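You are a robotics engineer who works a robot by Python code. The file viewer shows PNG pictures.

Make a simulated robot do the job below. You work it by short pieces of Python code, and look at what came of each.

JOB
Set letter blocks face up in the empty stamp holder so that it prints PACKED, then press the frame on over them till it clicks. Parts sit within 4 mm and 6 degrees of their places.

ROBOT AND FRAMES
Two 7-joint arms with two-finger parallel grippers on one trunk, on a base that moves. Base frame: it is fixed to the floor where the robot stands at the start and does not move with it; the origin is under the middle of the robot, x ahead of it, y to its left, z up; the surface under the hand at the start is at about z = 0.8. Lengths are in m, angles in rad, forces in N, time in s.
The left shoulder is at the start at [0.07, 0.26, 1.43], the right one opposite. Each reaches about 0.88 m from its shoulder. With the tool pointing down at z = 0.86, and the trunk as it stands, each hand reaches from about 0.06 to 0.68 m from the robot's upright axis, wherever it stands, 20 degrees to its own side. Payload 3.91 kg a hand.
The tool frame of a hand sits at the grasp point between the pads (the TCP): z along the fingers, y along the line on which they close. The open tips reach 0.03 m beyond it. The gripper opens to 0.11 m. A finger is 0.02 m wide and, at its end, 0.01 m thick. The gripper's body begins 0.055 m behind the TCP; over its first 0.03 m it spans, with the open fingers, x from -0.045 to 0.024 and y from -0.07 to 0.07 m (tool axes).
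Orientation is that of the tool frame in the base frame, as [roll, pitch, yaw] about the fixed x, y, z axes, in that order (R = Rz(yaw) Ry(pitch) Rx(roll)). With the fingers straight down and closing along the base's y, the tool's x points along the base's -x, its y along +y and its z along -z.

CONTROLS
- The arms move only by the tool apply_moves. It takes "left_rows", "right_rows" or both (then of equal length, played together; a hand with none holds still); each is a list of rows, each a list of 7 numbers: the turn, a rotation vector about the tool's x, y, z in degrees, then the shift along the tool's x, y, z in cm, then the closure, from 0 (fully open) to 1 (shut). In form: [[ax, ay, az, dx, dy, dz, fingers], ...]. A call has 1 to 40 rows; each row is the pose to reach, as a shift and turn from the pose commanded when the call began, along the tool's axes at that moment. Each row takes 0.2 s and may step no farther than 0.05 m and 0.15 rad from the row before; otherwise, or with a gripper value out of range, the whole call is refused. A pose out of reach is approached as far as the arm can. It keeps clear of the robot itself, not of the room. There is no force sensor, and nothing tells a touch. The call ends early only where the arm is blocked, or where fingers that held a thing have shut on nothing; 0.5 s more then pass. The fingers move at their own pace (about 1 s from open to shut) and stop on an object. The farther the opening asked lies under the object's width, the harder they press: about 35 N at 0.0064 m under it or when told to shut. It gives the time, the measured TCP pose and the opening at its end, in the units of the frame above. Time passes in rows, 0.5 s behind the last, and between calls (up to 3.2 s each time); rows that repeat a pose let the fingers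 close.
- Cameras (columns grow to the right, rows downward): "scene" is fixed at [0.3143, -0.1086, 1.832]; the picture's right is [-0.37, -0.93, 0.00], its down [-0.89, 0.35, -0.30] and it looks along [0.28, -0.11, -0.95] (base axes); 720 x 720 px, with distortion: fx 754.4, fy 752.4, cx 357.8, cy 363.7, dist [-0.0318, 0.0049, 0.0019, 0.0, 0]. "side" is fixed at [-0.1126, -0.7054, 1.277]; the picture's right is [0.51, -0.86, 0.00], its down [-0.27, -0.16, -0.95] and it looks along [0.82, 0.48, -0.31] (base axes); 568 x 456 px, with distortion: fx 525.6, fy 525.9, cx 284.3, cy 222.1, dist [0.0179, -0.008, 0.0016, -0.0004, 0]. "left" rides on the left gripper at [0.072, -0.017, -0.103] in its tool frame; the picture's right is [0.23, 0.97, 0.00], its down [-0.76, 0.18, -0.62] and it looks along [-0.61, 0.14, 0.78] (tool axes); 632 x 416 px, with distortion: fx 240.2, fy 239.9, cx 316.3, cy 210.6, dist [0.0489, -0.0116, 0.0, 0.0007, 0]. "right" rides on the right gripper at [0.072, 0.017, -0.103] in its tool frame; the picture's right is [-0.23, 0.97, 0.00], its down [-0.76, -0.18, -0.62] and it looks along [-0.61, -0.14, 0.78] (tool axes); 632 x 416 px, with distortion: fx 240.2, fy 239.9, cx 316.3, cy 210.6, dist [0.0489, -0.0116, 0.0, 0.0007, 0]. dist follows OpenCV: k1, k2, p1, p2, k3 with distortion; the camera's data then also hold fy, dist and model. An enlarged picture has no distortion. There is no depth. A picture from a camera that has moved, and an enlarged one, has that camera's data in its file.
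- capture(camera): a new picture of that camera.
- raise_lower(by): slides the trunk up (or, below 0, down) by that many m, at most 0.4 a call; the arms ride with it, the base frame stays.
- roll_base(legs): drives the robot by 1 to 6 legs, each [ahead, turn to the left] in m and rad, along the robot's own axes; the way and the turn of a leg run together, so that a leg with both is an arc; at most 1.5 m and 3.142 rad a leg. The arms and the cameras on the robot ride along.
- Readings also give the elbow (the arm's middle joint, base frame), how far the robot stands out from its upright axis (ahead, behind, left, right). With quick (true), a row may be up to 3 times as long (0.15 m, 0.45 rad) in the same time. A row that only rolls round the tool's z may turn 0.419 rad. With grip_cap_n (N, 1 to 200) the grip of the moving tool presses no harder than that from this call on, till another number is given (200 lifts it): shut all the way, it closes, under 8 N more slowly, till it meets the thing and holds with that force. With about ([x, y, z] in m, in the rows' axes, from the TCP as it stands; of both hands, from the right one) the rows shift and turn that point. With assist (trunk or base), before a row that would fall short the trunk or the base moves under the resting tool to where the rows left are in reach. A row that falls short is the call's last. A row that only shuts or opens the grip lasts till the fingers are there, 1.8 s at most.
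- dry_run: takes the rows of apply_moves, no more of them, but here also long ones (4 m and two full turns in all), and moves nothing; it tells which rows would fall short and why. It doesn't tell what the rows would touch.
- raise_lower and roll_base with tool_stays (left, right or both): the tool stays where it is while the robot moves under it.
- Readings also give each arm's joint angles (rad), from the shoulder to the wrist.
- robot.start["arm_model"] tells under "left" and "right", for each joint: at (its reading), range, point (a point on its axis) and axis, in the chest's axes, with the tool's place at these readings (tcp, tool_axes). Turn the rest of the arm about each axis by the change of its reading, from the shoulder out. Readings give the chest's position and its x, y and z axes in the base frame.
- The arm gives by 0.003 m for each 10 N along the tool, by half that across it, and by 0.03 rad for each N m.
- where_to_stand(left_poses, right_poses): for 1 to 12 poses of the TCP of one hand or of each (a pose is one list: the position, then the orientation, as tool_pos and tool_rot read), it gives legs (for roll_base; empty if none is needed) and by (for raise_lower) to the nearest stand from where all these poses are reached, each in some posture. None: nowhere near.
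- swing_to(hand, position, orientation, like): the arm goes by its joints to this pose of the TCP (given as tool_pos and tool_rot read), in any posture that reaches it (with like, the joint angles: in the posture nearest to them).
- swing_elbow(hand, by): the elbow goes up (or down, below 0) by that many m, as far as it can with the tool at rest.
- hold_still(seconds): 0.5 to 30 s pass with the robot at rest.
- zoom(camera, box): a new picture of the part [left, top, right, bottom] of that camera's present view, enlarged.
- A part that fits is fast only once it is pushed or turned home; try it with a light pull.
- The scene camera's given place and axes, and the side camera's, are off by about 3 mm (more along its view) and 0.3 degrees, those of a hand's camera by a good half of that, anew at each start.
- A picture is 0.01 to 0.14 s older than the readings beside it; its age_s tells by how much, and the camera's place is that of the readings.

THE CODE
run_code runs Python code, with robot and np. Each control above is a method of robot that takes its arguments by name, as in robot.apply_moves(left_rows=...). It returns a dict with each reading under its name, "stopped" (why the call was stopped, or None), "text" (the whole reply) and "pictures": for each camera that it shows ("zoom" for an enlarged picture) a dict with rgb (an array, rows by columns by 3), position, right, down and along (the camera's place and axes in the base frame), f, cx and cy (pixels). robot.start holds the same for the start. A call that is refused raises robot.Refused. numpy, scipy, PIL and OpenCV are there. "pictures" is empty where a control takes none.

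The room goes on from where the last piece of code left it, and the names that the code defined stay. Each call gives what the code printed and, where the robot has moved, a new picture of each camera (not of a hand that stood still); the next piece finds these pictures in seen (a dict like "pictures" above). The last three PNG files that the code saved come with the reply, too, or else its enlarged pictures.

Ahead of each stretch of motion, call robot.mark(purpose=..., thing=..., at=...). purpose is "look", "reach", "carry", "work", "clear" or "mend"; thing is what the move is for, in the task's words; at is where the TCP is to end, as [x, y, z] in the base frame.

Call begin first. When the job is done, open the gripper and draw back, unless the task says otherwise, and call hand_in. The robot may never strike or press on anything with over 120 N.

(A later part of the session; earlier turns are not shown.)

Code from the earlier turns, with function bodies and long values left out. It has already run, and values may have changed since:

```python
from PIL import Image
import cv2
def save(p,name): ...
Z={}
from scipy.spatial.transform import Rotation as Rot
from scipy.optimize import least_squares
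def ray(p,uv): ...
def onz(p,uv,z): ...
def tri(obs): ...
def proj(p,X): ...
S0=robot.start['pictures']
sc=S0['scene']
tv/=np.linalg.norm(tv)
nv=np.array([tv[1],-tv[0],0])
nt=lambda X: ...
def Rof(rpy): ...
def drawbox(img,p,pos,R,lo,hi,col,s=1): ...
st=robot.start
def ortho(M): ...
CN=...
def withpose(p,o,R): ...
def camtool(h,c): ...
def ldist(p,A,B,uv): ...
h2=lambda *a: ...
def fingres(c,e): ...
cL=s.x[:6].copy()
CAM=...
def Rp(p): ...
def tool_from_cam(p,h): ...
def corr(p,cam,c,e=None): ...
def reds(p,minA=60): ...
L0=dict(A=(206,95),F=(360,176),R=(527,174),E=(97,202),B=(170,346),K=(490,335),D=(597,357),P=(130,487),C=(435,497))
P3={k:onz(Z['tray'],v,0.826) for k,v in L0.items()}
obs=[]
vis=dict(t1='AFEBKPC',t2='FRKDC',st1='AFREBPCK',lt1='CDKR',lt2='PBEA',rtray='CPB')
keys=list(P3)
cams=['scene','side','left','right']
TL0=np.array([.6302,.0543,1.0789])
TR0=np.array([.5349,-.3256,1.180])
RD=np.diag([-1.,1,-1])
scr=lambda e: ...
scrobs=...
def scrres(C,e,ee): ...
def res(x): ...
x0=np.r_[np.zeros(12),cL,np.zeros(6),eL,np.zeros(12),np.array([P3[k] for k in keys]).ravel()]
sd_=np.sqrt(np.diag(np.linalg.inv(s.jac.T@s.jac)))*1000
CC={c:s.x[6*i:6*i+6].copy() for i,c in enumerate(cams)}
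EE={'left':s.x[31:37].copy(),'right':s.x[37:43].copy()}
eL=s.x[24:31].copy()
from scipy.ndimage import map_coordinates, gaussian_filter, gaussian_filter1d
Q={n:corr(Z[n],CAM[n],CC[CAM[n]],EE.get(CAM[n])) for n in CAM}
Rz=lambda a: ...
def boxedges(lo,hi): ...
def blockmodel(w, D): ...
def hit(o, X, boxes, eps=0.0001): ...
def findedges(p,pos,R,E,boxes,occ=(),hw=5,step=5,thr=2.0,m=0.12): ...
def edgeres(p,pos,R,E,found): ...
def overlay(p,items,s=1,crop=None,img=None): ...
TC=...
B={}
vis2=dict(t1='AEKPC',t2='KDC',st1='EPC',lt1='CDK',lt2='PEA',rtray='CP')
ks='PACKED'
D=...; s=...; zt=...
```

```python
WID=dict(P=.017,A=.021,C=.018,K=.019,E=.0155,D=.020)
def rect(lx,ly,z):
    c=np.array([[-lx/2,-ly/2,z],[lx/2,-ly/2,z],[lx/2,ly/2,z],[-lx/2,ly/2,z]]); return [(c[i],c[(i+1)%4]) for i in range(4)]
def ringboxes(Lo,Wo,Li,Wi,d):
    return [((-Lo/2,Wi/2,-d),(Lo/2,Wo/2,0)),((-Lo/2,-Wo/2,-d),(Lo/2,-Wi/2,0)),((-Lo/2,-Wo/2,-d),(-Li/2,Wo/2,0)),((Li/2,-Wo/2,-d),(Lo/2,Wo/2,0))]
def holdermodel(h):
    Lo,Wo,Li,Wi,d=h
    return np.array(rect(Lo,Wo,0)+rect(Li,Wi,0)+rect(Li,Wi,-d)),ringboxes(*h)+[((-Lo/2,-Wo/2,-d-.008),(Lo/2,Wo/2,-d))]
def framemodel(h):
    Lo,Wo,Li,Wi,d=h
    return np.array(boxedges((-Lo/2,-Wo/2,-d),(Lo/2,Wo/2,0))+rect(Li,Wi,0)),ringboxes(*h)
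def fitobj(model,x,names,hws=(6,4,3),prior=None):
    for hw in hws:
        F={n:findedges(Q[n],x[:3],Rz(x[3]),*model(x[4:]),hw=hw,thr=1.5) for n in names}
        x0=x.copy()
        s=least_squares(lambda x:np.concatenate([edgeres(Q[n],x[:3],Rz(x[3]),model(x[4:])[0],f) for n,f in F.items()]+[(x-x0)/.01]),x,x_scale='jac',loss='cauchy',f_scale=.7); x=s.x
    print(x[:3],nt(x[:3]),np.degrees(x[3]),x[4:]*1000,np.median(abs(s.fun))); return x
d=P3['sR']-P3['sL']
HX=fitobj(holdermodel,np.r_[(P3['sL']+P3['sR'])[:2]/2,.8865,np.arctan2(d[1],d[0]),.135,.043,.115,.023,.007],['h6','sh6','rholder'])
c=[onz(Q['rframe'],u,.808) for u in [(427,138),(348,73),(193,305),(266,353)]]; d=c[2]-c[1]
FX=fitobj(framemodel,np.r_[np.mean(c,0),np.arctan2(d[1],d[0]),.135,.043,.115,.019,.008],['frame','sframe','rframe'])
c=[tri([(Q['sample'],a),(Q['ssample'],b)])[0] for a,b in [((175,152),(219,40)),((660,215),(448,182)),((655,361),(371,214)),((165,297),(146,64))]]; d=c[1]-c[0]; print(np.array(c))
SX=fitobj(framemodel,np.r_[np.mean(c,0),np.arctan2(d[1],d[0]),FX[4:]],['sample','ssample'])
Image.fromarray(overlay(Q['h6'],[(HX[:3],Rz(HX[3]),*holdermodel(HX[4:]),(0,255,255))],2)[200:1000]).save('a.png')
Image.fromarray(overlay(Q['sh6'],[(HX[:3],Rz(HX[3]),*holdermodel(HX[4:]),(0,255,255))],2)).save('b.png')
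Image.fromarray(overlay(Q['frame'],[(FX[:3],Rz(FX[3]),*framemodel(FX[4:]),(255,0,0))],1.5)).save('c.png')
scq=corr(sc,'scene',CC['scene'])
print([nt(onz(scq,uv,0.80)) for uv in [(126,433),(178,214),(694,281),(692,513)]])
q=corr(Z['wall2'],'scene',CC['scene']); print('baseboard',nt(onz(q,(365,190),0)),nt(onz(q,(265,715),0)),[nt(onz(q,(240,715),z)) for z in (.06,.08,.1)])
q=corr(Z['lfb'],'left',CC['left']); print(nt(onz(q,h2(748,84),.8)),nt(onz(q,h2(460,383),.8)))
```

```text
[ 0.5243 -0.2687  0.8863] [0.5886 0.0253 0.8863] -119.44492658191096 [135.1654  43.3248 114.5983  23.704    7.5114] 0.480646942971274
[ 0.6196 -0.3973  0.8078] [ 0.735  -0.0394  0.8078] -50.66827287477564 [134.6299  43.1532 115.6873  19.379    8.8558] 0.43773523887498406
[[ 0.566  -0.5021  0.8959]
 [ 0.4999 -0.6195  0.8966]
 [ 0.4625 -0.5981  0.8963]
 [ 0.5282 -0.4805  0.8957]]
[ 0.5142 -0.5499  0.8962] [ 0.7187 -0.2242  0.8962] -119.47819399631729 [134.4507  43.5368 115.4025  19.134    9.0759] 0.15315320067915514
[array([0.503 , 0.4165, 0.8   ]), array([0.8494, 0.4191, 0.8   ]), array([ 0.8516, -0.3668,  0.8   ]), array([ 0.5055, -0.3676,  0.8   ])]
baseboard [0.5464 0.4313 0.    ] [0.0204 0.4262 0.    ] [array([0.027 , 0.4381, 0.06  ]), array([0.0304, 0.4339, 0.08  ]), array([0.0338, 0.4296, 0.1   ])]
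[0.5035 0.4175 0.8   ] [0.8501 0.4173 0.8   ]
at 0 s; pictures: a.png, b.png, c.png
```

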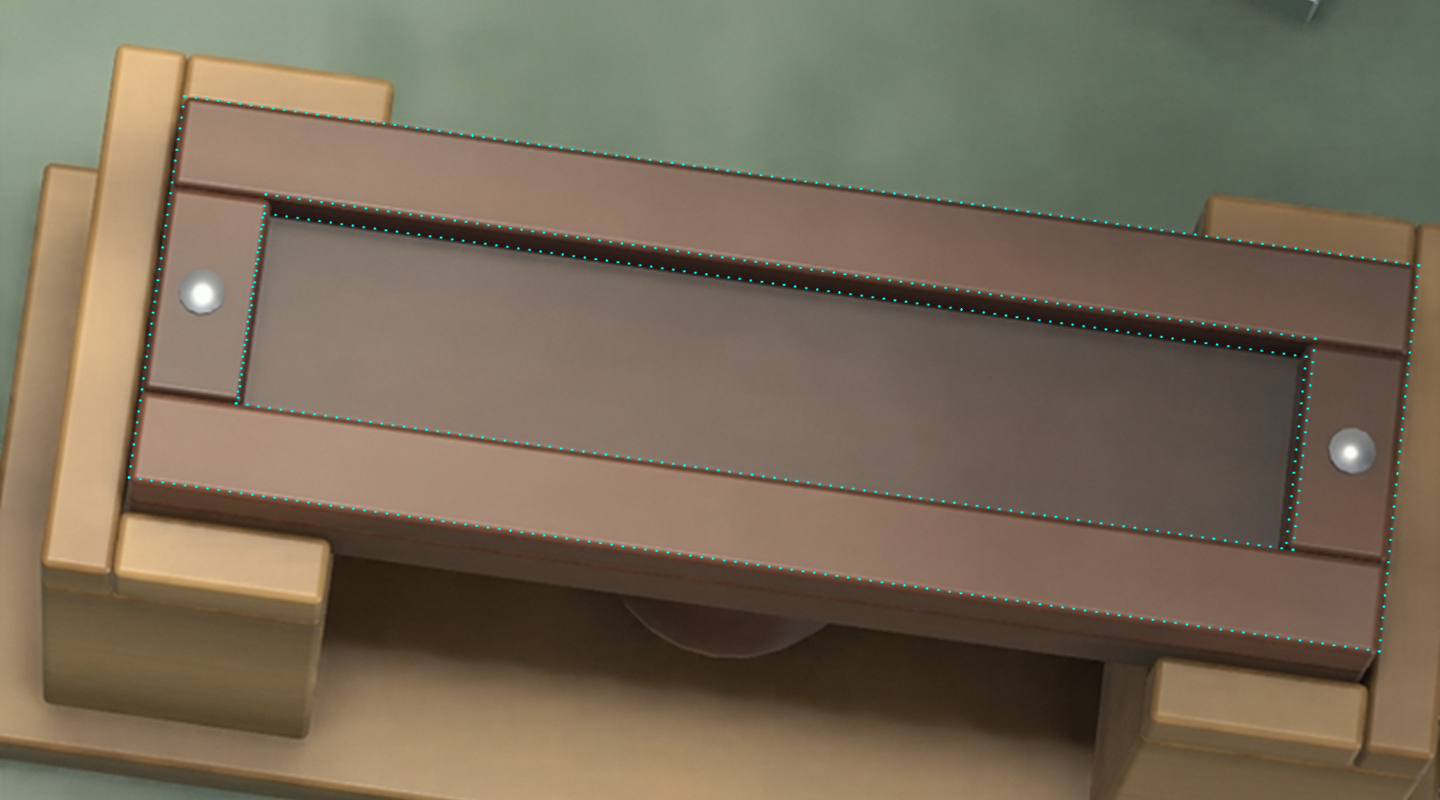

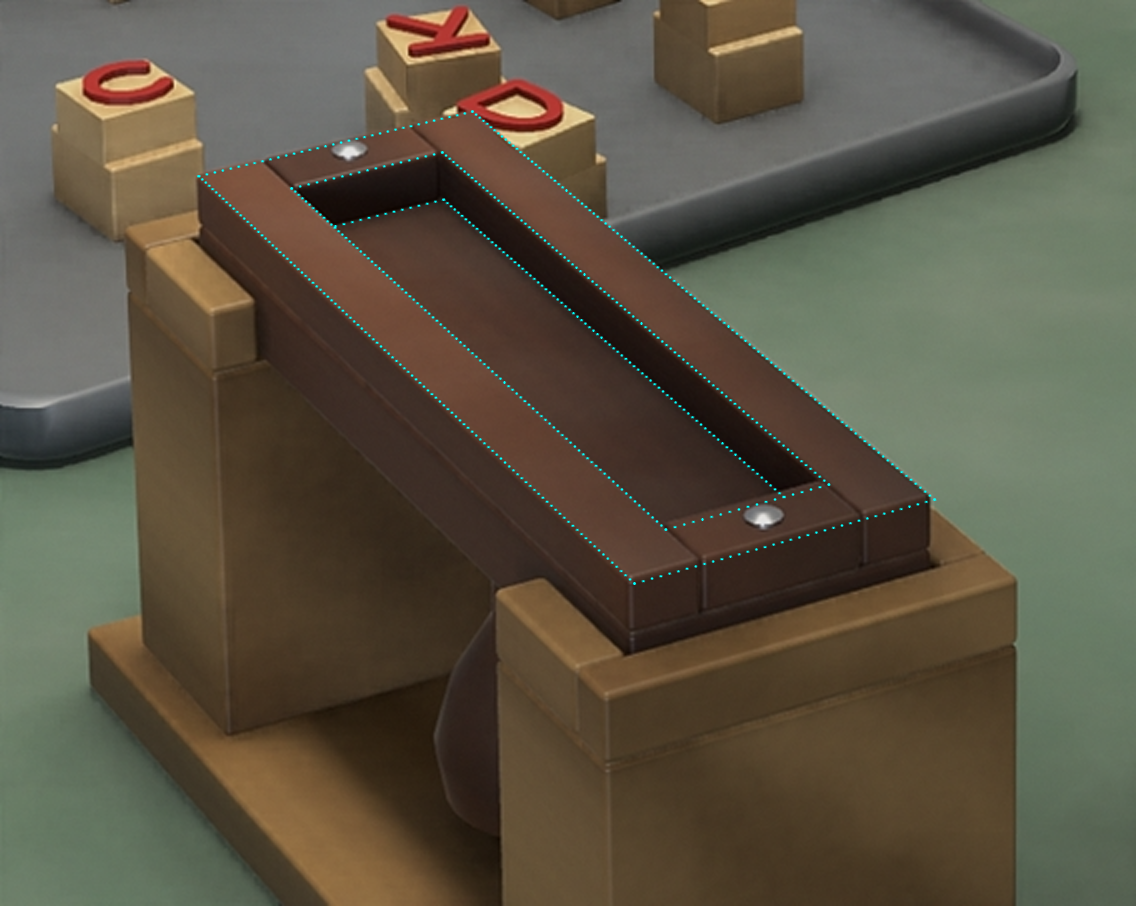

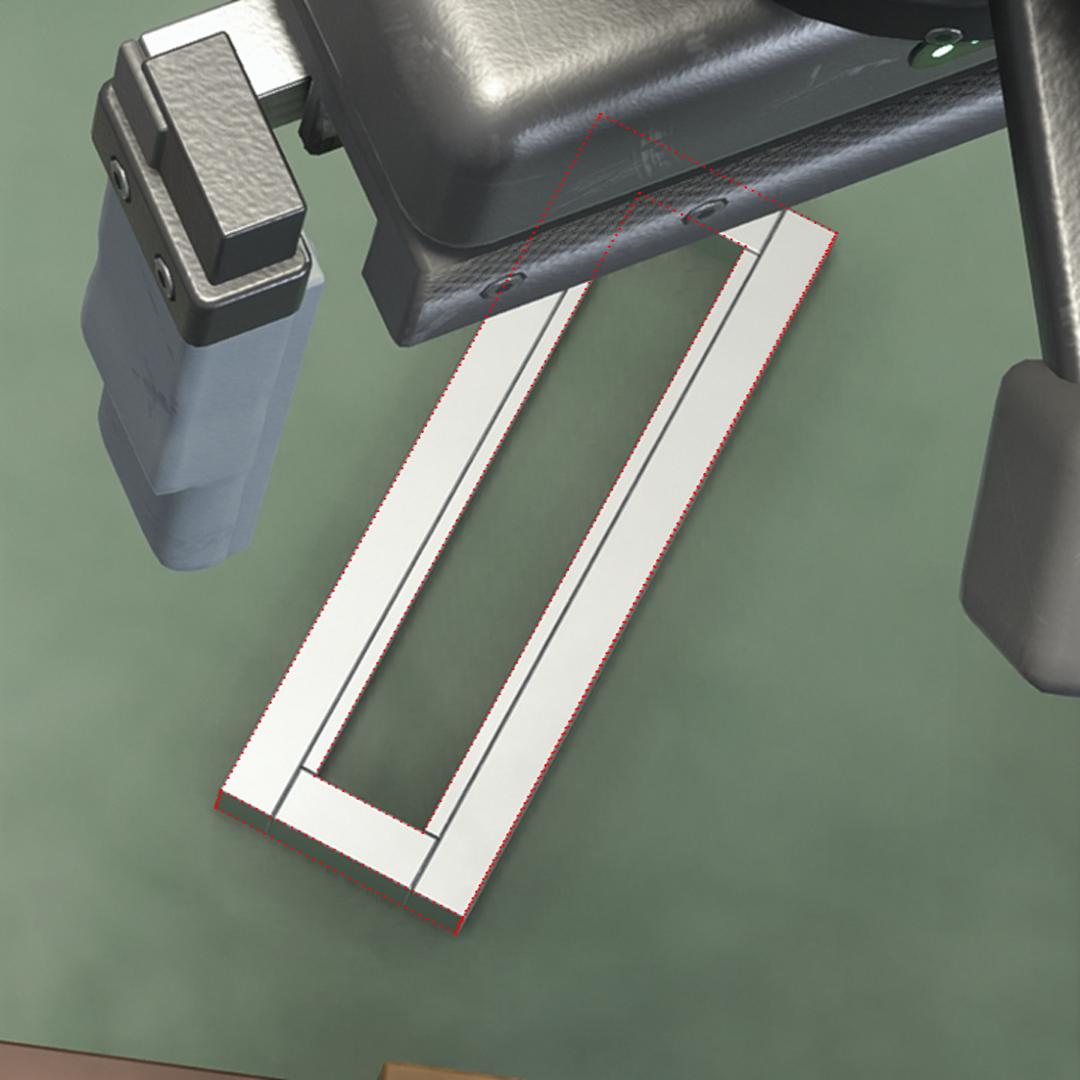

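```python
def vline(lst):
    A=[];b=[]
    for p,uv in lst:
        o,d=ray(p,uv); n=np.array([-d[1],d[0]]);n/=np.linalg.norm(n);A.append(n);b.append(n@o[:2])
    X=np.linalg.lstsq(np.array(A),np.array(b),rcond=None)[0]; return nt(np.r_[X,0])[:2],np.array(A)@X-b
qw=corr(Z['wall'],'scene',CC['scene']); ql=corr(Z['lfb'],'left',CC['left'])
print('corner',vline([(qw,(141,0)),(qw,(230,180)),(Q['stray'],(467,30)),(ql,h2(487,365))]))
rc=S0['right']
for uv in [(0,50),(0,80),(0,145)]:
    o,d=ray(rc,uv); print(nt(o),nt(d), nt(o+d*(0.865-o@nv)/(d@nv)))
for uv in [(719,335),(719,385),(719,420)]:
    o,d=ray(sc,uv); print(nt(o),nt(d), nt(o+d*(0.865-o@nv)/(d@nv)))
TH=np.arctan2(nv[1],nv[0])
def Rtool(psi,tilt=0):
    # psi: base-frame heading of the tool's x; tilt>0 leans the hand's body toward its x
    x=np.array([np.cos(psi),np.sin(psi),0]); z=np.array([0,0,-1.]); return np.array([x,np.cross(z,x),z]).T@Rot.from_rotvec([0,-tilt,0]).as_matrix()
rpy=lambda R:Rot.from_matrix(R).as_euler('xyz')
rad=np.radians
poses=[list(np.r_[B[k][:2],.848,rpy(Rtool(B[k][2]+rad(o)))]) for k,o in dict(P=0,A=180,C=0,K=0,D=0,E=-90).items()]+[list(np.r_[HX[:2],.924,rpy(Rtool(HX[3]+o))]) for o in (0,np.pi)]
print(robot.where_to_stand(left_poses=poses)['text'])
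r=robot.dry_run(left_rows=[[0,0,0,0,-15,15,0]]); print(r)
for n,c_,b in [('a','right',[0,0,316,260]),('b','scene',[480,240,720,720]),('c','side',[400,0,568,140])]:
    save(robot.zoom(camera=c_,box=b)['pictures']['zoom'],n+'.png')
```

```text
corner (array([0.8629, 0.4387]), array([-0.0001,  0.0013, -0.0005, -0.0008]))
[ 0.5543 -0.0386  1.2832] [ 0.2728 -0.6766 -0.6839] [ 0.865  -0.8093  0.5041]
[ 0.5543 -0.0386  1.2832] [ 0.3322 -0.6775 -0.6562] [ 0.865  -0.6722  0.6694]
[ 0.5543 -0.0386  1.2832] [ 0.4636 -0.6684 -0.5816] [ 0.865  -0.4866  0.8934]
[0.3269 0.0608 1.832 ] [ 0.3635 -0.3866 -0.8476] [ 0.865  -0.5115  0.5773]
[0.3269 0.0608 1.832 ] [ 0.3067 -0.3948 -0.8661] [ 0.865  -0.6318  0.3127]
[0.3269 0.0608 1.832 ] [ 0.2664 -0.3997 -0.8771] [ 0.865  -0.7465  0.0604]
legs: [[0.0, -0.541], [0.4373, 0.0], [0.0, 0.541]]
by: 0.0
{'stopped': None, 'text': "left hand would fall short: row 1 (row 1: the arm would meet the robot's body; short by 0.086 m and 0.0 rad; no clear posture reaches the last pose from here; it does with the base 0.1 m ahead and 0.0 to the left and the trunk moved by -0.15; with assist the robot looks for a place from which the rows are in reach)", 'left hand would fall short': "row 1 (row 1: the arm would meet the robot's body; short by 0.086 m and 0.0 rad; no clear posture reaches the last pose from here; it does with the base 0.1 m ahead and 0.0 to the left and the trunk moved by -0.15; with assist the robot looks for a place from which the rows are in reach)", 'pictures': {}}
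at 0 s; pictures: scene, side, a.png, b.png, c.png
```

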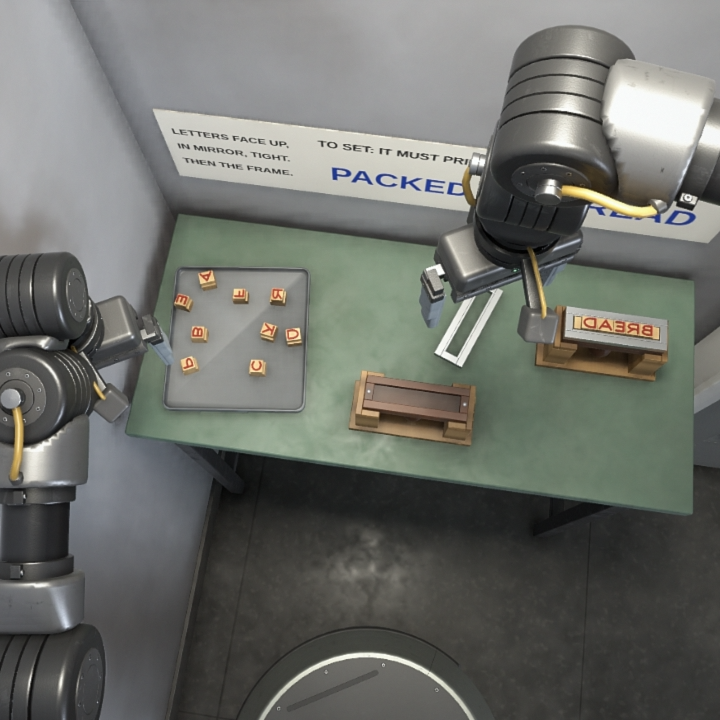

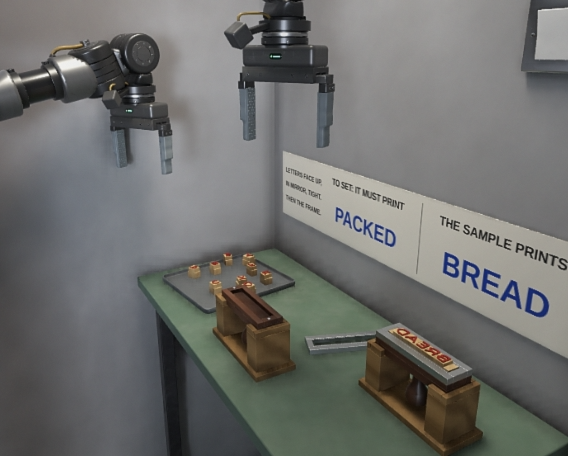

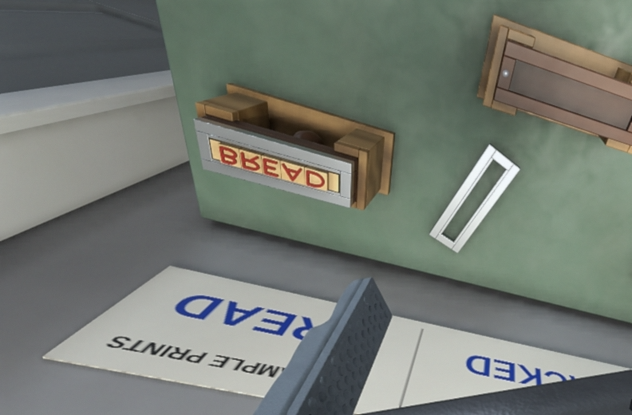

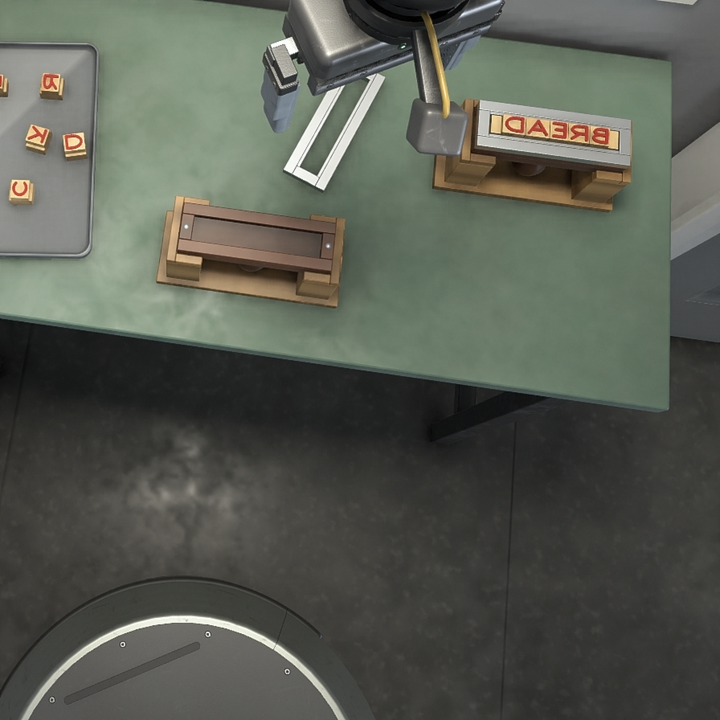

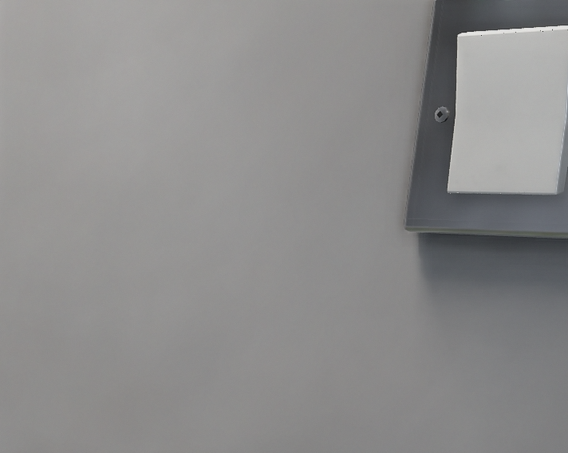

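```python
AM=st['arm_model']['left']; AP=np.array(AM['point']);AA=np.array(AM['axis']);AA/=np.linalg.norm(AA,axis=1)[:,None];Q0=np.array(AM['at']);RNG=np.array(AM['range'])
def fk(q,ch):
    R=ch[1].copy();t=ch[0].copy();pts=[];axs=[]
    for i in range(7):
        pts.append(R@AP[i]+t);axs.append(R@AA[i])
        Ri=Rot.from_rotvec(AA[i]*(q[i]-Q0[i])).as_matrix(); t=t+R@(AP[i]-Ri@AP[i]); R=R@Ri
    return R@np.array(AM['tcp'])+t,R@ortho(np.array(AM['tool_axes']).T),np.array(pts),np.array(axs)
def jac(q,ch):
    p,R,P,A=fk(q,ch); return p,R,np.r_[np.cross(A,p-P).T,A.T]
def ikstep(q,ch,p,R,W=np.ones(7),it=8):
    for _ in range(it):
        pp,RR,J=jac(q,ch); e=np.r_[p-pp,Rot.from_matrix(R@RR.T).as_rotvec()]
        Jw=J*W; q=q+W*(Jw.T@np.linalg.solve(Jw@Jw.T+1e-7*np.eye(6),e))
        if np.linalg.norm(e)<1e-6: break
    return q
def ik5(ch,p,R,q5=0.0,q7=0):
    def r(q):
        pp,RR,_,_=fk(q,ch); return np.r_[(p-pp)*5,Rot.from_matrix(R@RR.T).as_rotvec(),0.05*(q[4]-q5)]
    s=least_squares(r,[.4,.2,0,1.,q5,-1.3,q7],bounds=RNG.T); return s.x,np.linalg.norm(s.fun[:6])
WT,WN=0.4387,0.863
def clear(q,ch,op=.04):
    p,R,P,A=fk(q,ch); out={}
    def cyl(c,a,r,h,d): ca=abs(a@d); return c@d+h*ca+r*np.sqrt(max(0,1-ca*ca))
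    hy=max(.062,op/2+.016)
    C=np.array([[x,y,z] for x in(-.045,.024) for y in(-hy,hy) for z in(-.055,-.11)])@R.T+p
    for nm,d,w in(('side',tv,WT),('back',nv,WN)):
        out[nm]=np.round(w-np.array([P[3]@d+.07,cyl(P[4],A[4],.045,.06,d),cyl(P[5],A[5],.038,.058,d),(C@d).max(),(p+R@[.08,-.02,-.113])@d+.028]),3)
    return out
def stand(th,s,arc=False):
    d=s*np.array([np.cos(th),np.sin(th)]) if not arc else s/th*np.array([np.sin(th),1-np.cos(th)])
    return (np.r_[d,1.429],Rz(th))
T={k:(np.r_[B[k][:2],.848],B[k][2]+rad(o),0) for k,o in dict(P=0,A=180,C=0,K=0,D=0).items()}
T['E']=(np.r_[B['E'][:2],.845]-.005*tv,B['E'][2]-rad(90),rad(10))
T['h270']=(np.r_[HX[:2],.95],HX[3],0);T['h90']=(np.r_[HX[:2],.95],HX[3]+np.pi,0);T['hE']=(np.r_[HX[:2],.945]+.027*tv,HX[3]-np.pi/2,rad(10))
T['f']=(np.r_[FX[:2],.831],FX[3]+np.pi,0)
for th,s_,arc in [(-50,.12,False),(-58,.11,False),(-60,.11,True)]:
    ch=stand(rad(th),s_,arc); print('stand',th,s_,nt(ch[0]),'sh',nt(fk(Q0,ch)[2][1]),'hand',nt(fk(Q0,ch)[0]))
    for k,(p,psi,tl) in T.items():
        q,e=ik5(ch,p,Rtool(psi,tl)); print(k,q.round(2),round(e,4),nt(fk(q,ch)[2][3]).round(2),clear(q,ch)['side'],clear(q,ch)['back'].min())
```

```text
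stand -50 0.12 [ 0.1125 -0.0418  1.429 ] sh [0.2686 0.1779 1.429 ] hand [ 0.7222 -0.2102  1.0779]
P [ 0.07  0.07  0.81  1.51  0.   -1.61  0.02] 0.0 [0.33 0.21 1.06] [0.16  0.081 0.024 0.017 0.119] 0.186
A [ 0.37  0.3   0.64  0.98  0.   -1.45  1.63] 0.0 [0.46 0.25 1.11] [0.124 0.07  0.024 0.026 0.129] 0.044
C [ 0.03  0.02  0.56  1.58  0.   -1.62 -0.1 ] 0.0 [0.31 0.19 1.05] [0.181 0.159 0.125 0.123 0.189] 0.193
K [ 0.16  0.09  0.51  1.4   0.   -1.59  1.26] 0.0 [0.37 0.19 1.06] [0.175 0.163 0.132 0.142 0.25 ] 0.12
D [ 0.15  0.07  0.42  1.43 -0.   -1.6  -1.36] 0.0 [0.36 0.18 1.06] [0.184 0.192 0.171 0.191 0.132] 0.118
E [ 0.18  0.3   0.52  1.2   0.   -1.44  1.21] 0.0 [0.4  0.26 1.08] [0.104 0.065 0.035 0.025 0.141] 0.095
h270 [ 0.06 -0.01 -0.09  1.89  0.   -1.95  2.02] 0.0 [0.32 0.15 1.05] [0.215 0.328 0.345 0.368 0.465] 0.212
h90 [ 0.06 -0.01 -0.09  1.89 -0.   -1.95 -1.12] 0.0 [0.32 0.15 1.05] [0.215 0.328 0.345 0.389 0.305] 0.212
hE [-0.04  0.09 -0.13  1.99 -0.   -1.78  0.5 ] 0.0 [0.29 0.2  1.05] [0.169 0.299 0.317 0.324 0.379] 0.239
f [ 0.53 -0.04 -0.07  0.82 -0.   -1.35  0.07] 0.0 [0.47 0.09 1.12] [0.283 0.396 0.41  0.412 0.44 ] 0.064
stand -58 0.11 [ 0.0968 -0.0523  1.429 ] sh [0.2819 0.1436 1.429 ] hand [ 0.6771 -0.304   1.0779]
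P [ 0.06  0.1   1.05  1.5   0.   -1.61 -0.08] 0.0 [0.34 0.18 1.06] [0.186 0.087 0.024 0.017 0.119] 0.186
A [ 0.3   0.37  0.86  0.98  0.   -1.45  1.55] 0.0 [0.46 0.22 1.11] [0.144 0.075 0.023 0.026 0.129] 0.044
C [ 0.02  0.02  0.8   1.6   0.   -1.63 -0.2 ] 0.0 [0.32 0.16 1.05] [0.212 0.166 0.122 0.123 0.189] 0.191
K [ 0.13  0.12  0.74  1.43  0.   -1.6   1.17] 0.0 [0.37 0.17 1.06] [0.202 0.169 0.13  0.142 0.25 ] 0.12
D [ 0.11  0.09  0.65  1.46 -0.   -1.6  -1.45] 0.0 [0.37 0.16 1.06] [0.211 0.199 0.168 0.191 0.132] 0.118
E [ 0.12  0.33  0.75  1.19  0.   -1.43  1.12] 0.0 [0.41 0.24 1.08] [0.13  0.073 0.034 0.025 0.141] 0.095
h270 [-0.    0.    0.13  1.96  0.   -1.96  1.94] 0.0 [0.31 0.13 1.05] [0.236 0.335 0.346 0.368 0.465] 0.212
h90 [-0.    0.    0.13  1.96  0.   -1.96 -1.2 ] 0.0 [0.31 0.13 1.05] [0.236 0.335 0.346 0.389 0.305] 0.212
hE [-0.12  0.06  0.11  2.05  0.   -1.78  0.4 ] 0.0 [0.28 0.17 1.05] [0.197 0.308 0.318 0.324 0.379] 0.239
f [ 0.43  0.05  0.1   0.98 -0.   -1.42  0.02] 0.0 [0.46 0.07 1.1 ] [0.295 0.401 0.41  0.412 0.44 ] 0.064
stand -60 0.11 [ 0.105  -0.0007  1.429 ] sh [0.2969 0.1886 1.429 ] hand [ 0.6763 -0.2725  1.0779]
P [ 0.01  0.02  1.    1.61  0.   -1.63  0.01] 0.0 [0.33 0.21 1.05] [0.163 0.081 0.024 0.017 0.119] 0.186
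A [ 0.24  0.28  0.84  1.14  0.   -1.51  1.63] 0.0 [0.45 0.24 1.09] [0.125 0.071 0.024 0.026 0.129] 0.044
C [-0.03 -0.02  0.72  1.67  0.   -1.63 -0.09] 0.0 [0.31 0.19 1.05] [0.177 0.158 0.125 0.123 0.189] 0.193
K [ 0.08  0.07  0.67  1.51  0.   -1.61  1.28] 0.0 [0.37 0.2  1.06] [0.17  0.161 0.133 0.142 0.25 ] 0.12
D [ 0.08  0.05  0.58  1.52 -0.   -1.62 -1.33] 0.0 [0.36 0.19 1.06] [0.177 0.19  0.172 0.191 0.132] 0.118
E [ 0.06  0.27  0.71  1.32  0.   -1.48  1.22] 0.0 [0.4  0.27 1.07] [0.1   0.064 0.036 0.025 0.141] 0.095
h270 [ 0.01  0.    0.02  1.95  0.   -1.96  2.08] 0.0 [0.33 0.17 1.05] [0.198 0.323 0.344 0.368 0.465] 0.212
h90 [ 0.01  0.    0.02  1.95 -0.   -1.96 -1.06] 0.0 [0.33 0.17 1.05] [0.198 0.323 0.344 0.389 0.305] 0.212
hE [-0.1   0.1  -0.04  2.04  0.   -1.79  0.59] 0.0 [0.31 0.22 1.05] [0.144 0.292 0.317 0.324 0.379] 0.239
f [ 0.45  0.02  0.05  0.95 -0.   -1.41  0.11] 0.0 [0.47 0.1  1.1 ] [0.269 0.393 0.409 0.412 0.44 ] 0.064
at 0 s; pictures: none, as the robot has not moved
```

```python
robot.mark(purpose='reach',thing='letter blocks',at=[0.479,-0.567,1.079])
r=robot.roll_base(legs=[[0,-0.942],[0.11,0]])
print(r['text']); last=r
```

```text
t: 4.3
left_tool_pos: [0.4842, -0.5634, 1.0787]
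left_tool_rot: [3.14, -0.001, 2.208]
left_gripper_width: 0.1099
left_joint angles: [0.78, -0.248, -0.269, 1.108, 0.054, -1.922, 0.312]
left_elbow: [0.3995, -0.2745, 1.1931]
right_tool_pos: [0.1239, -0.7127, 1.1793]
right_tool_rot: [-3.14, -0.001, 2.208]
right_gripper_width: 0.1098
right_joint angles: [1.74, 0.73, -1.803, 1.702, -1.438, 0.112, 2.536]
right_elbow: [-0.1086, -0.6793, 1.4727]
trunk travel left (down, up): [-0.94, 0.0]
robot x, y, heading: [0.0624, -0.0886, -0.931]
stands out: [0.679, 0.284, 0.329, 0.567]
chest position: [0.0651, -0.0887, 1.4309]
chest axes: [[0.5949, -0.8038, -0.0003], [0.8038, 0.5949, 0.0003], [-0.0001, -0.0005, 1.0]]
at 4 s; pictures: scene, right, left, side
```

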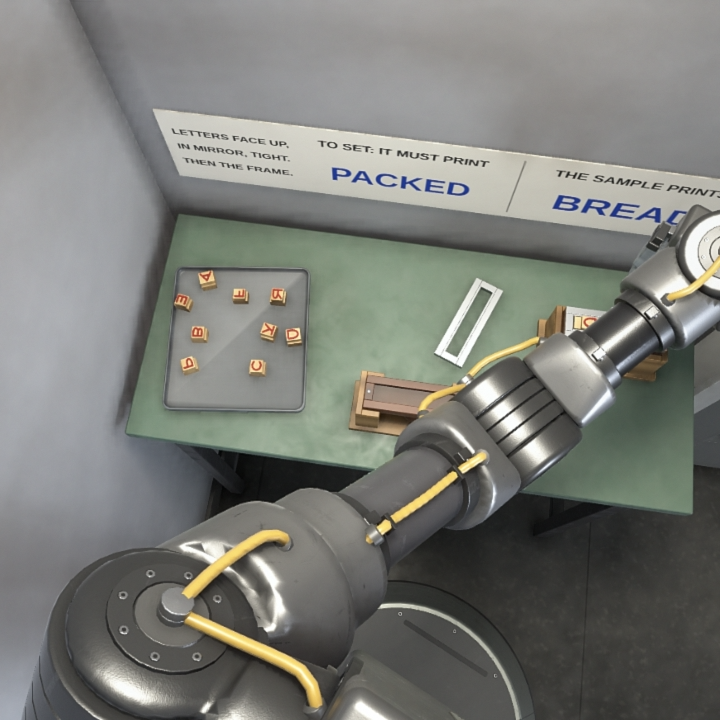

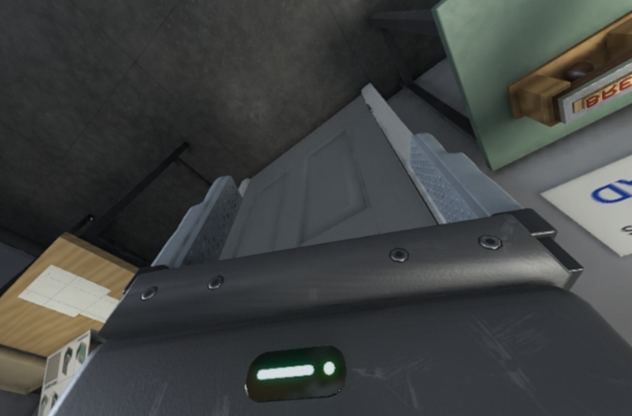

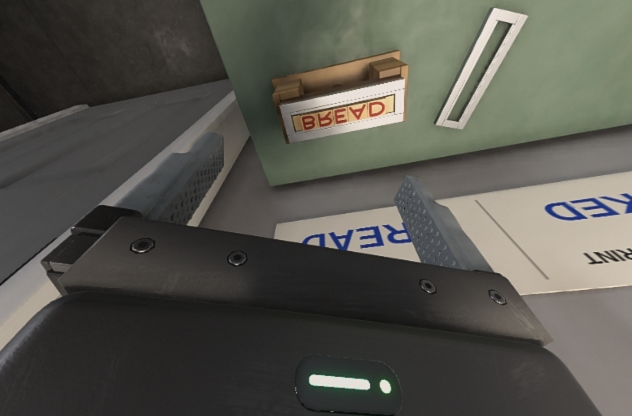

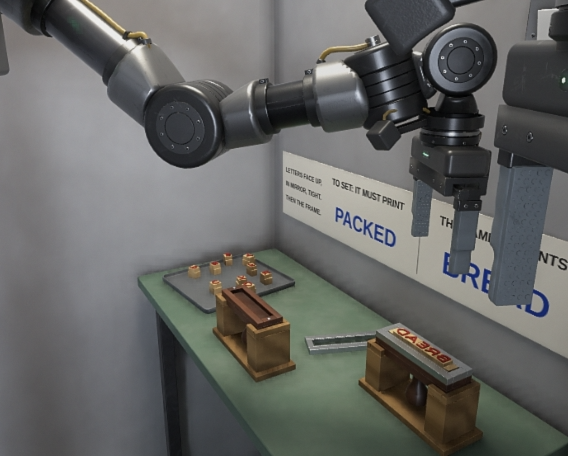

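```python
LOG=[]
def zoomat(cam,X,full,margin=8,minw=0):
    U=proj(full,X); H_,W_=full['rgb'].shape[:2]; lo=U.min(0)-margin; hi=U.max(0)+margin; c=(lo+hi)/2
    w=max(hi[0]-lo[0],(hi[1]-lo[1])*W_/H_,W_/6,minw); w=min(w,W_); h=w*H_/W_
    c=np.clip(c,[w/2,h/2],[W_-w/2,H_-h/2])
    return dict(robot.zoom(camera=cam,box=[int(round(v)) for v in (c[0]-w/2,c[1]-h/2,c[0]+w/2,c[1]+h/2)])['pictures']['zoom'])
def wpts(pos,R,E): return E.reshape(-1,3)@R.T+pos
def fitcam(views,hws=(10,5,3),sp=.003,sr=.003):
    # views: (raw picture, pos, R, E, boxes, occ); gives the correction of the tool's pose
    e=np.zeros(6)
    for hw in hws:
        F=[findedges(corr(v[0],'left',CC['left'],e),*v[1:5],occ=v[5],hw=hw,thr=1.5) for v in views]
        s=least_squares(lambda e:np.concatenate([edgeres(corr(v[0],'left',CC['left'],e),*v[1:4],f)/3 for v,f in zip(views,F)]+[e[:3]/sp,e[3:]/sr]),e,x_scale=1e-3,loss='soft_l1',f_scale=.3); e=s.x
    return e,np.median(abs(s.fun))*3
vs=[]
for X in (SX,FX):
    E,bx=framemodel(X[4:]); vs.append((zoomat('left',wpts(X[:3],Rz(X[3]),E),seen['left']),X[:3],Rz(X[3]),E,bx,()))
V1=vs
e,m=fitcam(vs); print(e*1000,m)
Tc,Rc=tool_from_cam(vs[0][0],'left'); print(Tc,rpy(Rc),last['left_tool_pos'])
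Z['frame2']=zoomat('scene',wpts(FX[:3],Rz(FX[3]),framemodel(FX[4:])[0]),seen['scene']); CAM['frame2']='scene'; Q['frame2']=corr(Z['frame2'],'scene',CC['scene'])
for i,v in enumerate(vs): Image.fromarray(overlay(corr(v[0],'left',CC['left']),[(*v[1:5],(255,0,0))],2)).save('ab'[i]+'.png')
CH=(np.array([.064,-.0887,1.43]),Rz(-0.9336))
print(fk(np.array(last['left_joint angles']),CH)[0])

def mkpath(s0,wps,acc=0.45):
    # state: x,y,z,psi,tilt,opening ; wps: (state, speed, blend)
    S=[np.array(s0,float)]+[np.array(w[0],float) for w in wps]; pts=[S[0]];vm=[wps[0][1]];cur=S[0]
    for i in range(1,len(S)):
        v=wps[i-1][1]
        if i<len(S)-1 and wps[i-1][2]>0:
            l0=np.linalg.norm((S[i]-cur)[:3]);l1=np.linalg.norm((S[i+1]-S[i])[:3]);b=wps[i-1][2]
            b0,b1=(b,b) if len(wps[i-1])<4 else (b,wps[i-1][3])
            a=S[i]+(cur-S[i])*min(1,b0/max(l0,1e-9)); c=S[i]+(S[i+1]-S[i])*min(1,b1/max(l1,1e-9))
            for u in np.linspace(0,1,81)[1:]: pts.append(cur+(a-cur)*u);vm.append(v)
            for u in np.linspace(0,1,61)[1:]: pts.append((1-u)**2*a+2*u*(1-u)*S[i]+u*u*c);vm.append(max(v,wps[i][1]))
            cur=c
        else:
            for u in np.linspace(0,1,81)[1:]: pts.append(cur+(S[i]-cur)*u);vm.append(v)
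            cur=S[i]
    pts=np.array(pts);vm=np.array(vm);d=np.diff(pts,axis=0)
    ds=np.maximum(np.maximum(np.linalg.norm(d[:,:3],axis=1),np.hypot(d[:,3],d[:,4])/3.0),1e-9)
    v=np.minimum(vm,.24);v[0]=v[-1]=0
    for i in range(1,len(v)): v[i]=min(v[i],np.sqrt(v[i-1]**2+2*acc*ds[i-1]))
    for i in range(len(v)-2,-1,-1): v[i]=min(v[i],np.sqrt(v[i+1]**2+2*acc*.6*ds[i]))
    t=np.r_[0,np.cumsum(2*ds/(v[1:]+v[:-1]))]; n=int(np.ceil(t[-1]/.2))
    return np.array([[np.interp(tt,t,pts[:,j]) for j in range(6)] for tt in np.linspace(0,t[-1],n+1)[1:]])
def torows(s0,P,R0=None):
    R0=Rtool(s0[3],s0[4]) if R0 is None else R0
    return [[float(x) for x in np.r_[np.degrees(Rot.from_matrix(R0.T@Rtool(s[3],s[4])).as_rotvec()),100*R0.T@(s[:3]-s0[:3]),np.clip(1-s[5]/.11,0,1)]] for s in P]
cur=np.r_[(Tc+np.array(last['left_tool_pos']))/2,2.208,0,.11]
def sim(P,W=np.ones(7)):
    q=np.array(last['left_joint angles']);out=[]
    for s in P: q=ikstep(q,CH,s[:3],Rtool(s[3],s[4]),W); out.append(q)
    return np.array(out)
def go(P,**kw):
    global cur,last
    r=robot.apply_moves(left_rows=torows(cur,P),**kw); last=r; cur=np.array(P[-1]).copy()
    q=np.array(r['left_joint angles']); ch=(np.r_[CH[0][:2],r['chest position'][2]],CH[1])
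    dp=(np.array(r['left_tool_pos'])-cur[:3]); dr=Rot.from_matrix(Rof(r['left_tool_rot'])@Rtool(cur[3],cur[4]).T).as_rotvec()
    LOG.append((cur.copy(),{k:v for k,v in r.items() if k!='pictures'}))
    print('t',r['t'],'rows',len(P),'stopped',r['stopped'],'err mm(n,t,z)',(nt(dp)*1000).round(1),'mrad',(nt(dr)*1000).round(1),'w',r['left_gripper_width'],'q',q.round(2),'chest z',r['chest position'][2],'wall',clear(q,ch,r['left_gripper_width'])['side'])
    return r
def W3(n,t,z): return n*nv+t*tv+np.array([0,0,z])
psiE=B['E'][2]-np.pi/2+2*np.pi; tE=rad(10)
def gstate(tip,psi,tilt,op): return np.r_[tip-Rtool(psi,tilt)[:,2]*.03,psi,tilt,op]
gE=gstate(np.r_[B['E'][:2],zt-.0105],psiE,tE,.034)
hov=gE.copy(); hov[:3]+=W3(0,-.035,.05)
P=mkpath(cur,[(np.r_[W3(.70,.03,1.0),(cur[3]+psiE)/2,tE/2,.07],.24,.1),(hov,.24,0)])
qs=sim(P); print(len(P),qs[::3].round(2),clear(qs[-1],CH)); print(robot.dry_run(left_rows=torows(cur,P))['text'])
```

```text
[ -1.2172  -0.2277  -2.8347  -6.4125 -11.549   -2.7655] 0.5365527488217219
[ 0.4836 -0.5628  1.0786] [ 3.1404 -0.0031  2.206 ] [0.4842, -0.5634, 1.0787]
[ 0.4829 -0.5622  1.0781]
17 [[ 0.76 -0.23 -0.27  1.14  0.06 -1.93  0.32]
 [ 0.57 -0.06 -0.27  1.46  0.17 -2.    0.48]
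 [ 0.38  0.12 -0.18  1.67  0.29 -1.99  0.66]
 [ 0.21  0.24 -0.    1.7   0.42 -1.89  0.76]
 [ 0.14  0.28  0.25  1.54  0.54 -1.74  0.78]
 [ 0.17  0.3   0.41  1.37  0.57 -1.62  0.79]] {'side': array([0.128, 0.125, 0.067, 0.06 , 0.176]), 'back': array([0.393, 0.181, 0.103, 0.096, 0.13 ])}
every row is in reach
at 4 s; pictures: scene, side, a.png, b.png
```

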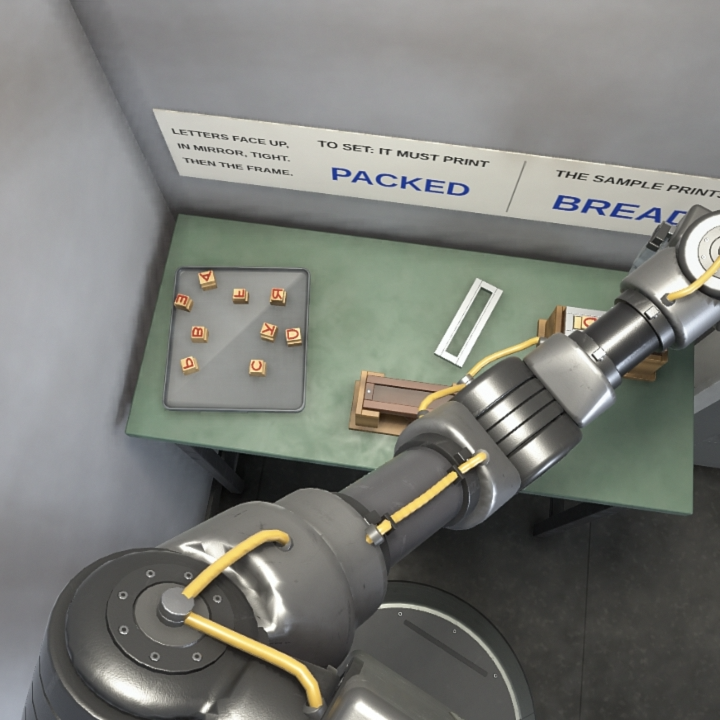

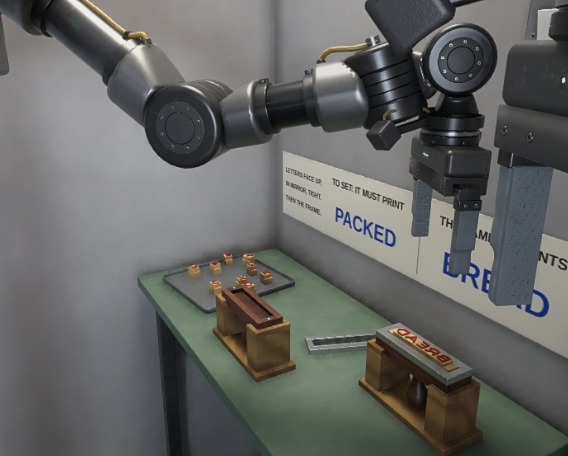

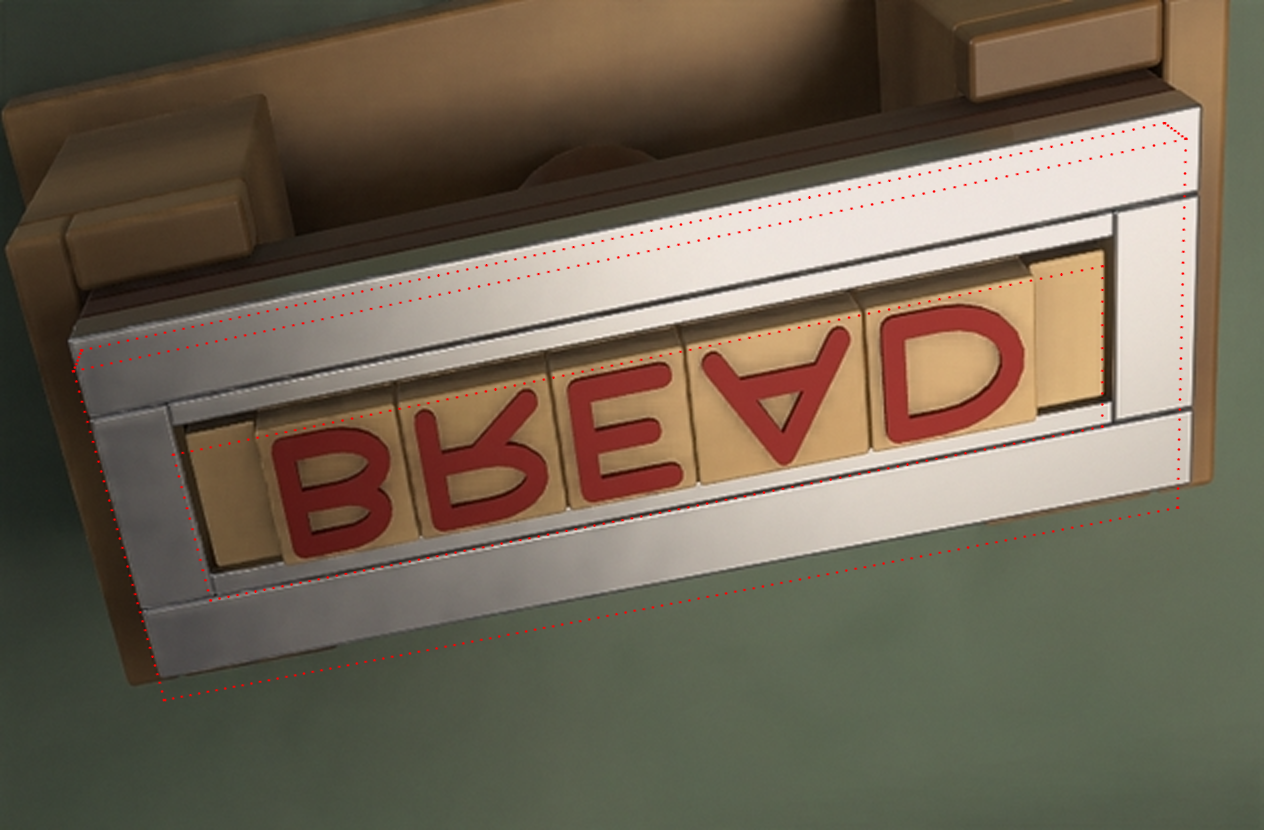

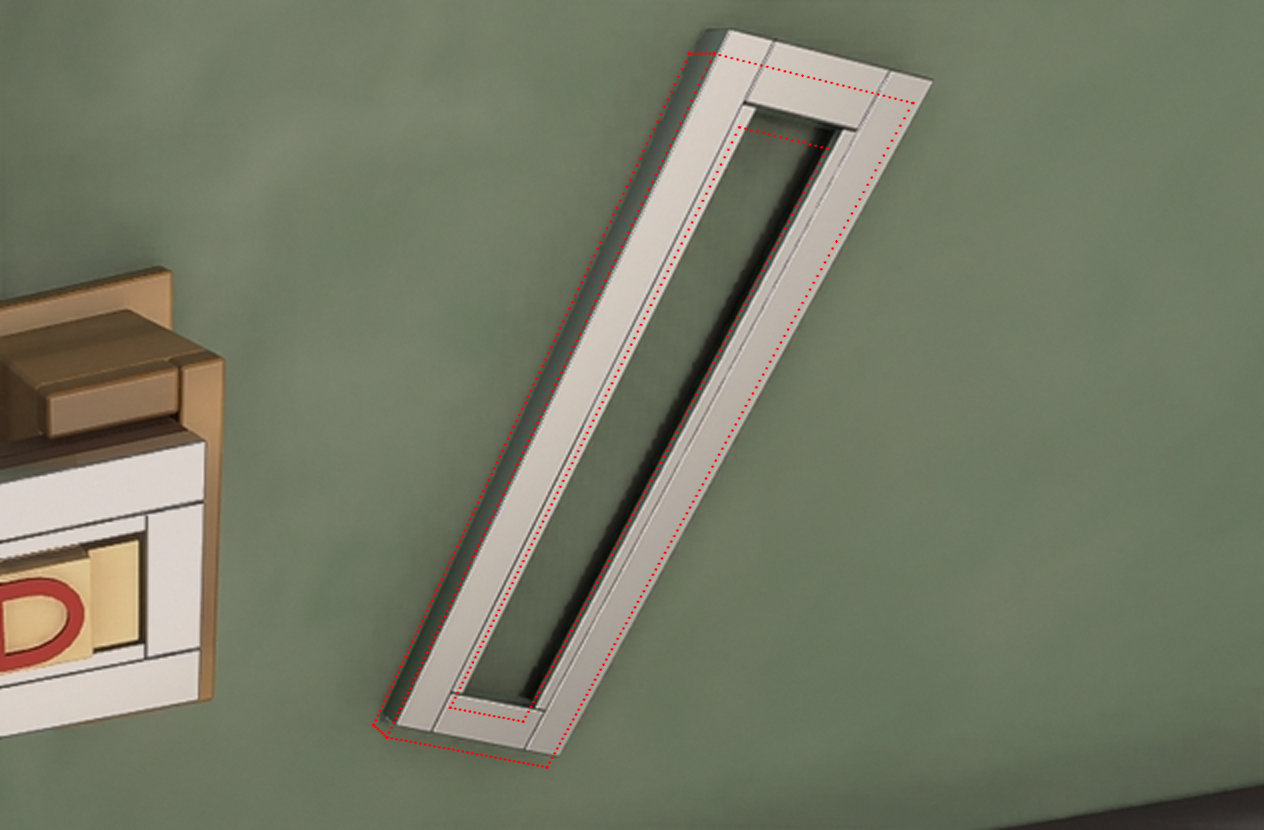

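```python
def topc(X): return np.array([[-1,1],[1,1],[1,-1],[-1,-1]])*X[4:6]/2@Rz(X[3])[:2,:2].T+X[:2]
man=[(vs[0][0],np.c_[topc(SX),[SX[2]]*4],[h2(1192,481),h2(160,677),h2(68,340),h2(1201,106)]),
     (vs[1][0],np.c_[topc(FX),[FX[2]]*4],[h2(934,80),h2(560,755),h2(395,724),h2(728,29)])]
def r_(e): return np.concatenate([(proj(corr(p,'left',CC['left'],e),X)-np.array(U)).ravel()/1.5 for p,X,U in man]+[e/np.array([.01,.01,.001,.002,.002,.01])])
s=least_squares(r_,np.zeros(6),x_scale=1e-3); print(s.x*1000,s.fun.round(1)); e1=s.x
Xs=np.array(scr(eL))@Rc.T+Tc
p=zoomat('side',np.r_[Xs,[Tc-[0,0,.04]]],seen['side'],margin=15); Z['gL2']=p; CAM['gL2']='side'; q=corr(p,'side',CC['side'])
img=cv2.resize(p['rgb'],None,fx=2,fy=2,interpolation=cv2.INTER_CUBIC)
for X,col in ((Xs,(255,0,0)),(Xs+e1[:3],(0,255,0))):
    print(proj(q,X)*2+.5)
    for u in proj(q,X): cv2.circle(img,(int(u[0]*2+1),int(u[1]*2+1)),2,col,-1)
drawbox(img,q,Tc+e1[:3],Rc,(-.01,.055,-.03),(.01,.065,.03),(0,255,0),2);drawbox(img,q,Tc+e1[:3],Rc,(-.01,-.065,-.03),(.01,-.055,.03),(0,255,0),2)
Image.fromarray(img).save('a.png')
```

```text
[ 3.0313 -2.615  -1.8399 -0.8929  0.9515  1.3281] [-0.7  0.3  0.8 -0.2  0.8  0.1 -0.3 -0.5 -0.8 -0.3 -1.   0.1  0.2  0.2  0.8 -0.2  0.3 -0.3 -1.8 -0.4  0.5  0.1]
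[[456.4776 116.8087]
 [498.9608 144.3108]
 [614.4446 219.0707]
 [667.7071 253.5508]]
[[476.8608 126.1336]
 [519.8636 153.85  ]
 [636.7213 229.1676]
 [690.5984 263.8927]]
at 4 s; pictures: a.png
```

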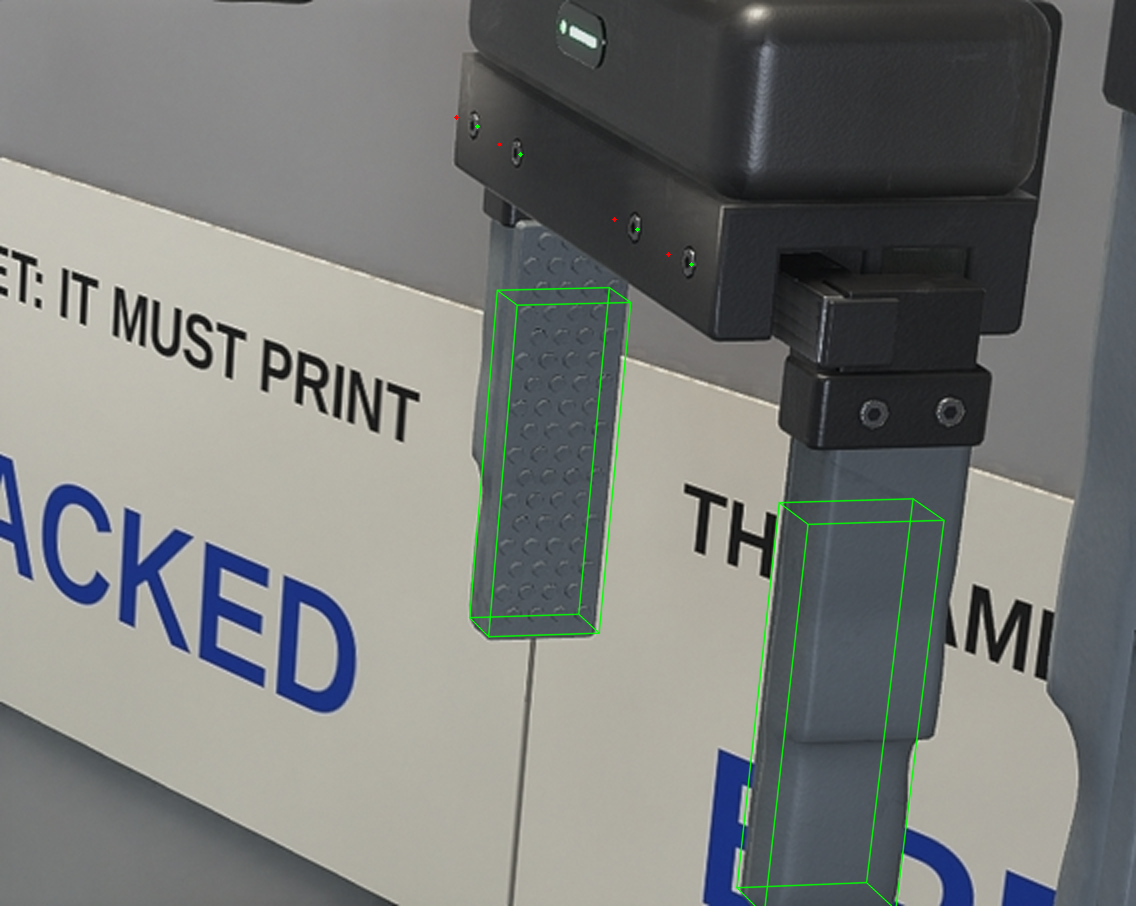

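```python
OFF=np.array([.0027,-.0022,-.0015])   # world = reported + OFF
hov=gE.copy(); hov[:3]+=W3(0,-.018,.04)-OFF
P=mkpath(cur,[(np.r_[W3(.71,.0,.965),(cur[3]+psiE)/2,tE/2,.07],.24,.12),(hov,.24,0)])
qs=sim(P); print(len(P),qs[:,5].min(),clear(qs[-1],CH))
robot.mark(purpose='reach',thing='letter block E',at=[float(v) for v in gE[:3]-OFF])
r=go(P,grip_cap_n=15); print(qs[-1].round(2),r['left_elbow'],nt(np.array(r['left_elbow'])))
```

```text
18 -1.9452971533066754 {'side': array([0.128, 0.112, 0.05 , 0.043, 0.159]), 'back': array([0.392, 0.185, 0.105, 0.099, 0.133])}
t 8.4 rows 18 stopped None err mm(n,t,z) [-0.7  2.6  1. ] mrad [-3.  -3.1  0.8] w 0.0342 q [ 0.17  0.29  0.5   1.33  0.56 -1.58  0.73] chest z 1.4292 wall [0.128 0.11  0.048 0.041 0.156]
[ 0.18  0.29  0.49  1.32  0.56 -1.57  0.74] [0.4662, 0.0127, 1.0834] [0.3991 0.2413 1.0834]
at 8 s; pictures: scene, left, side
```

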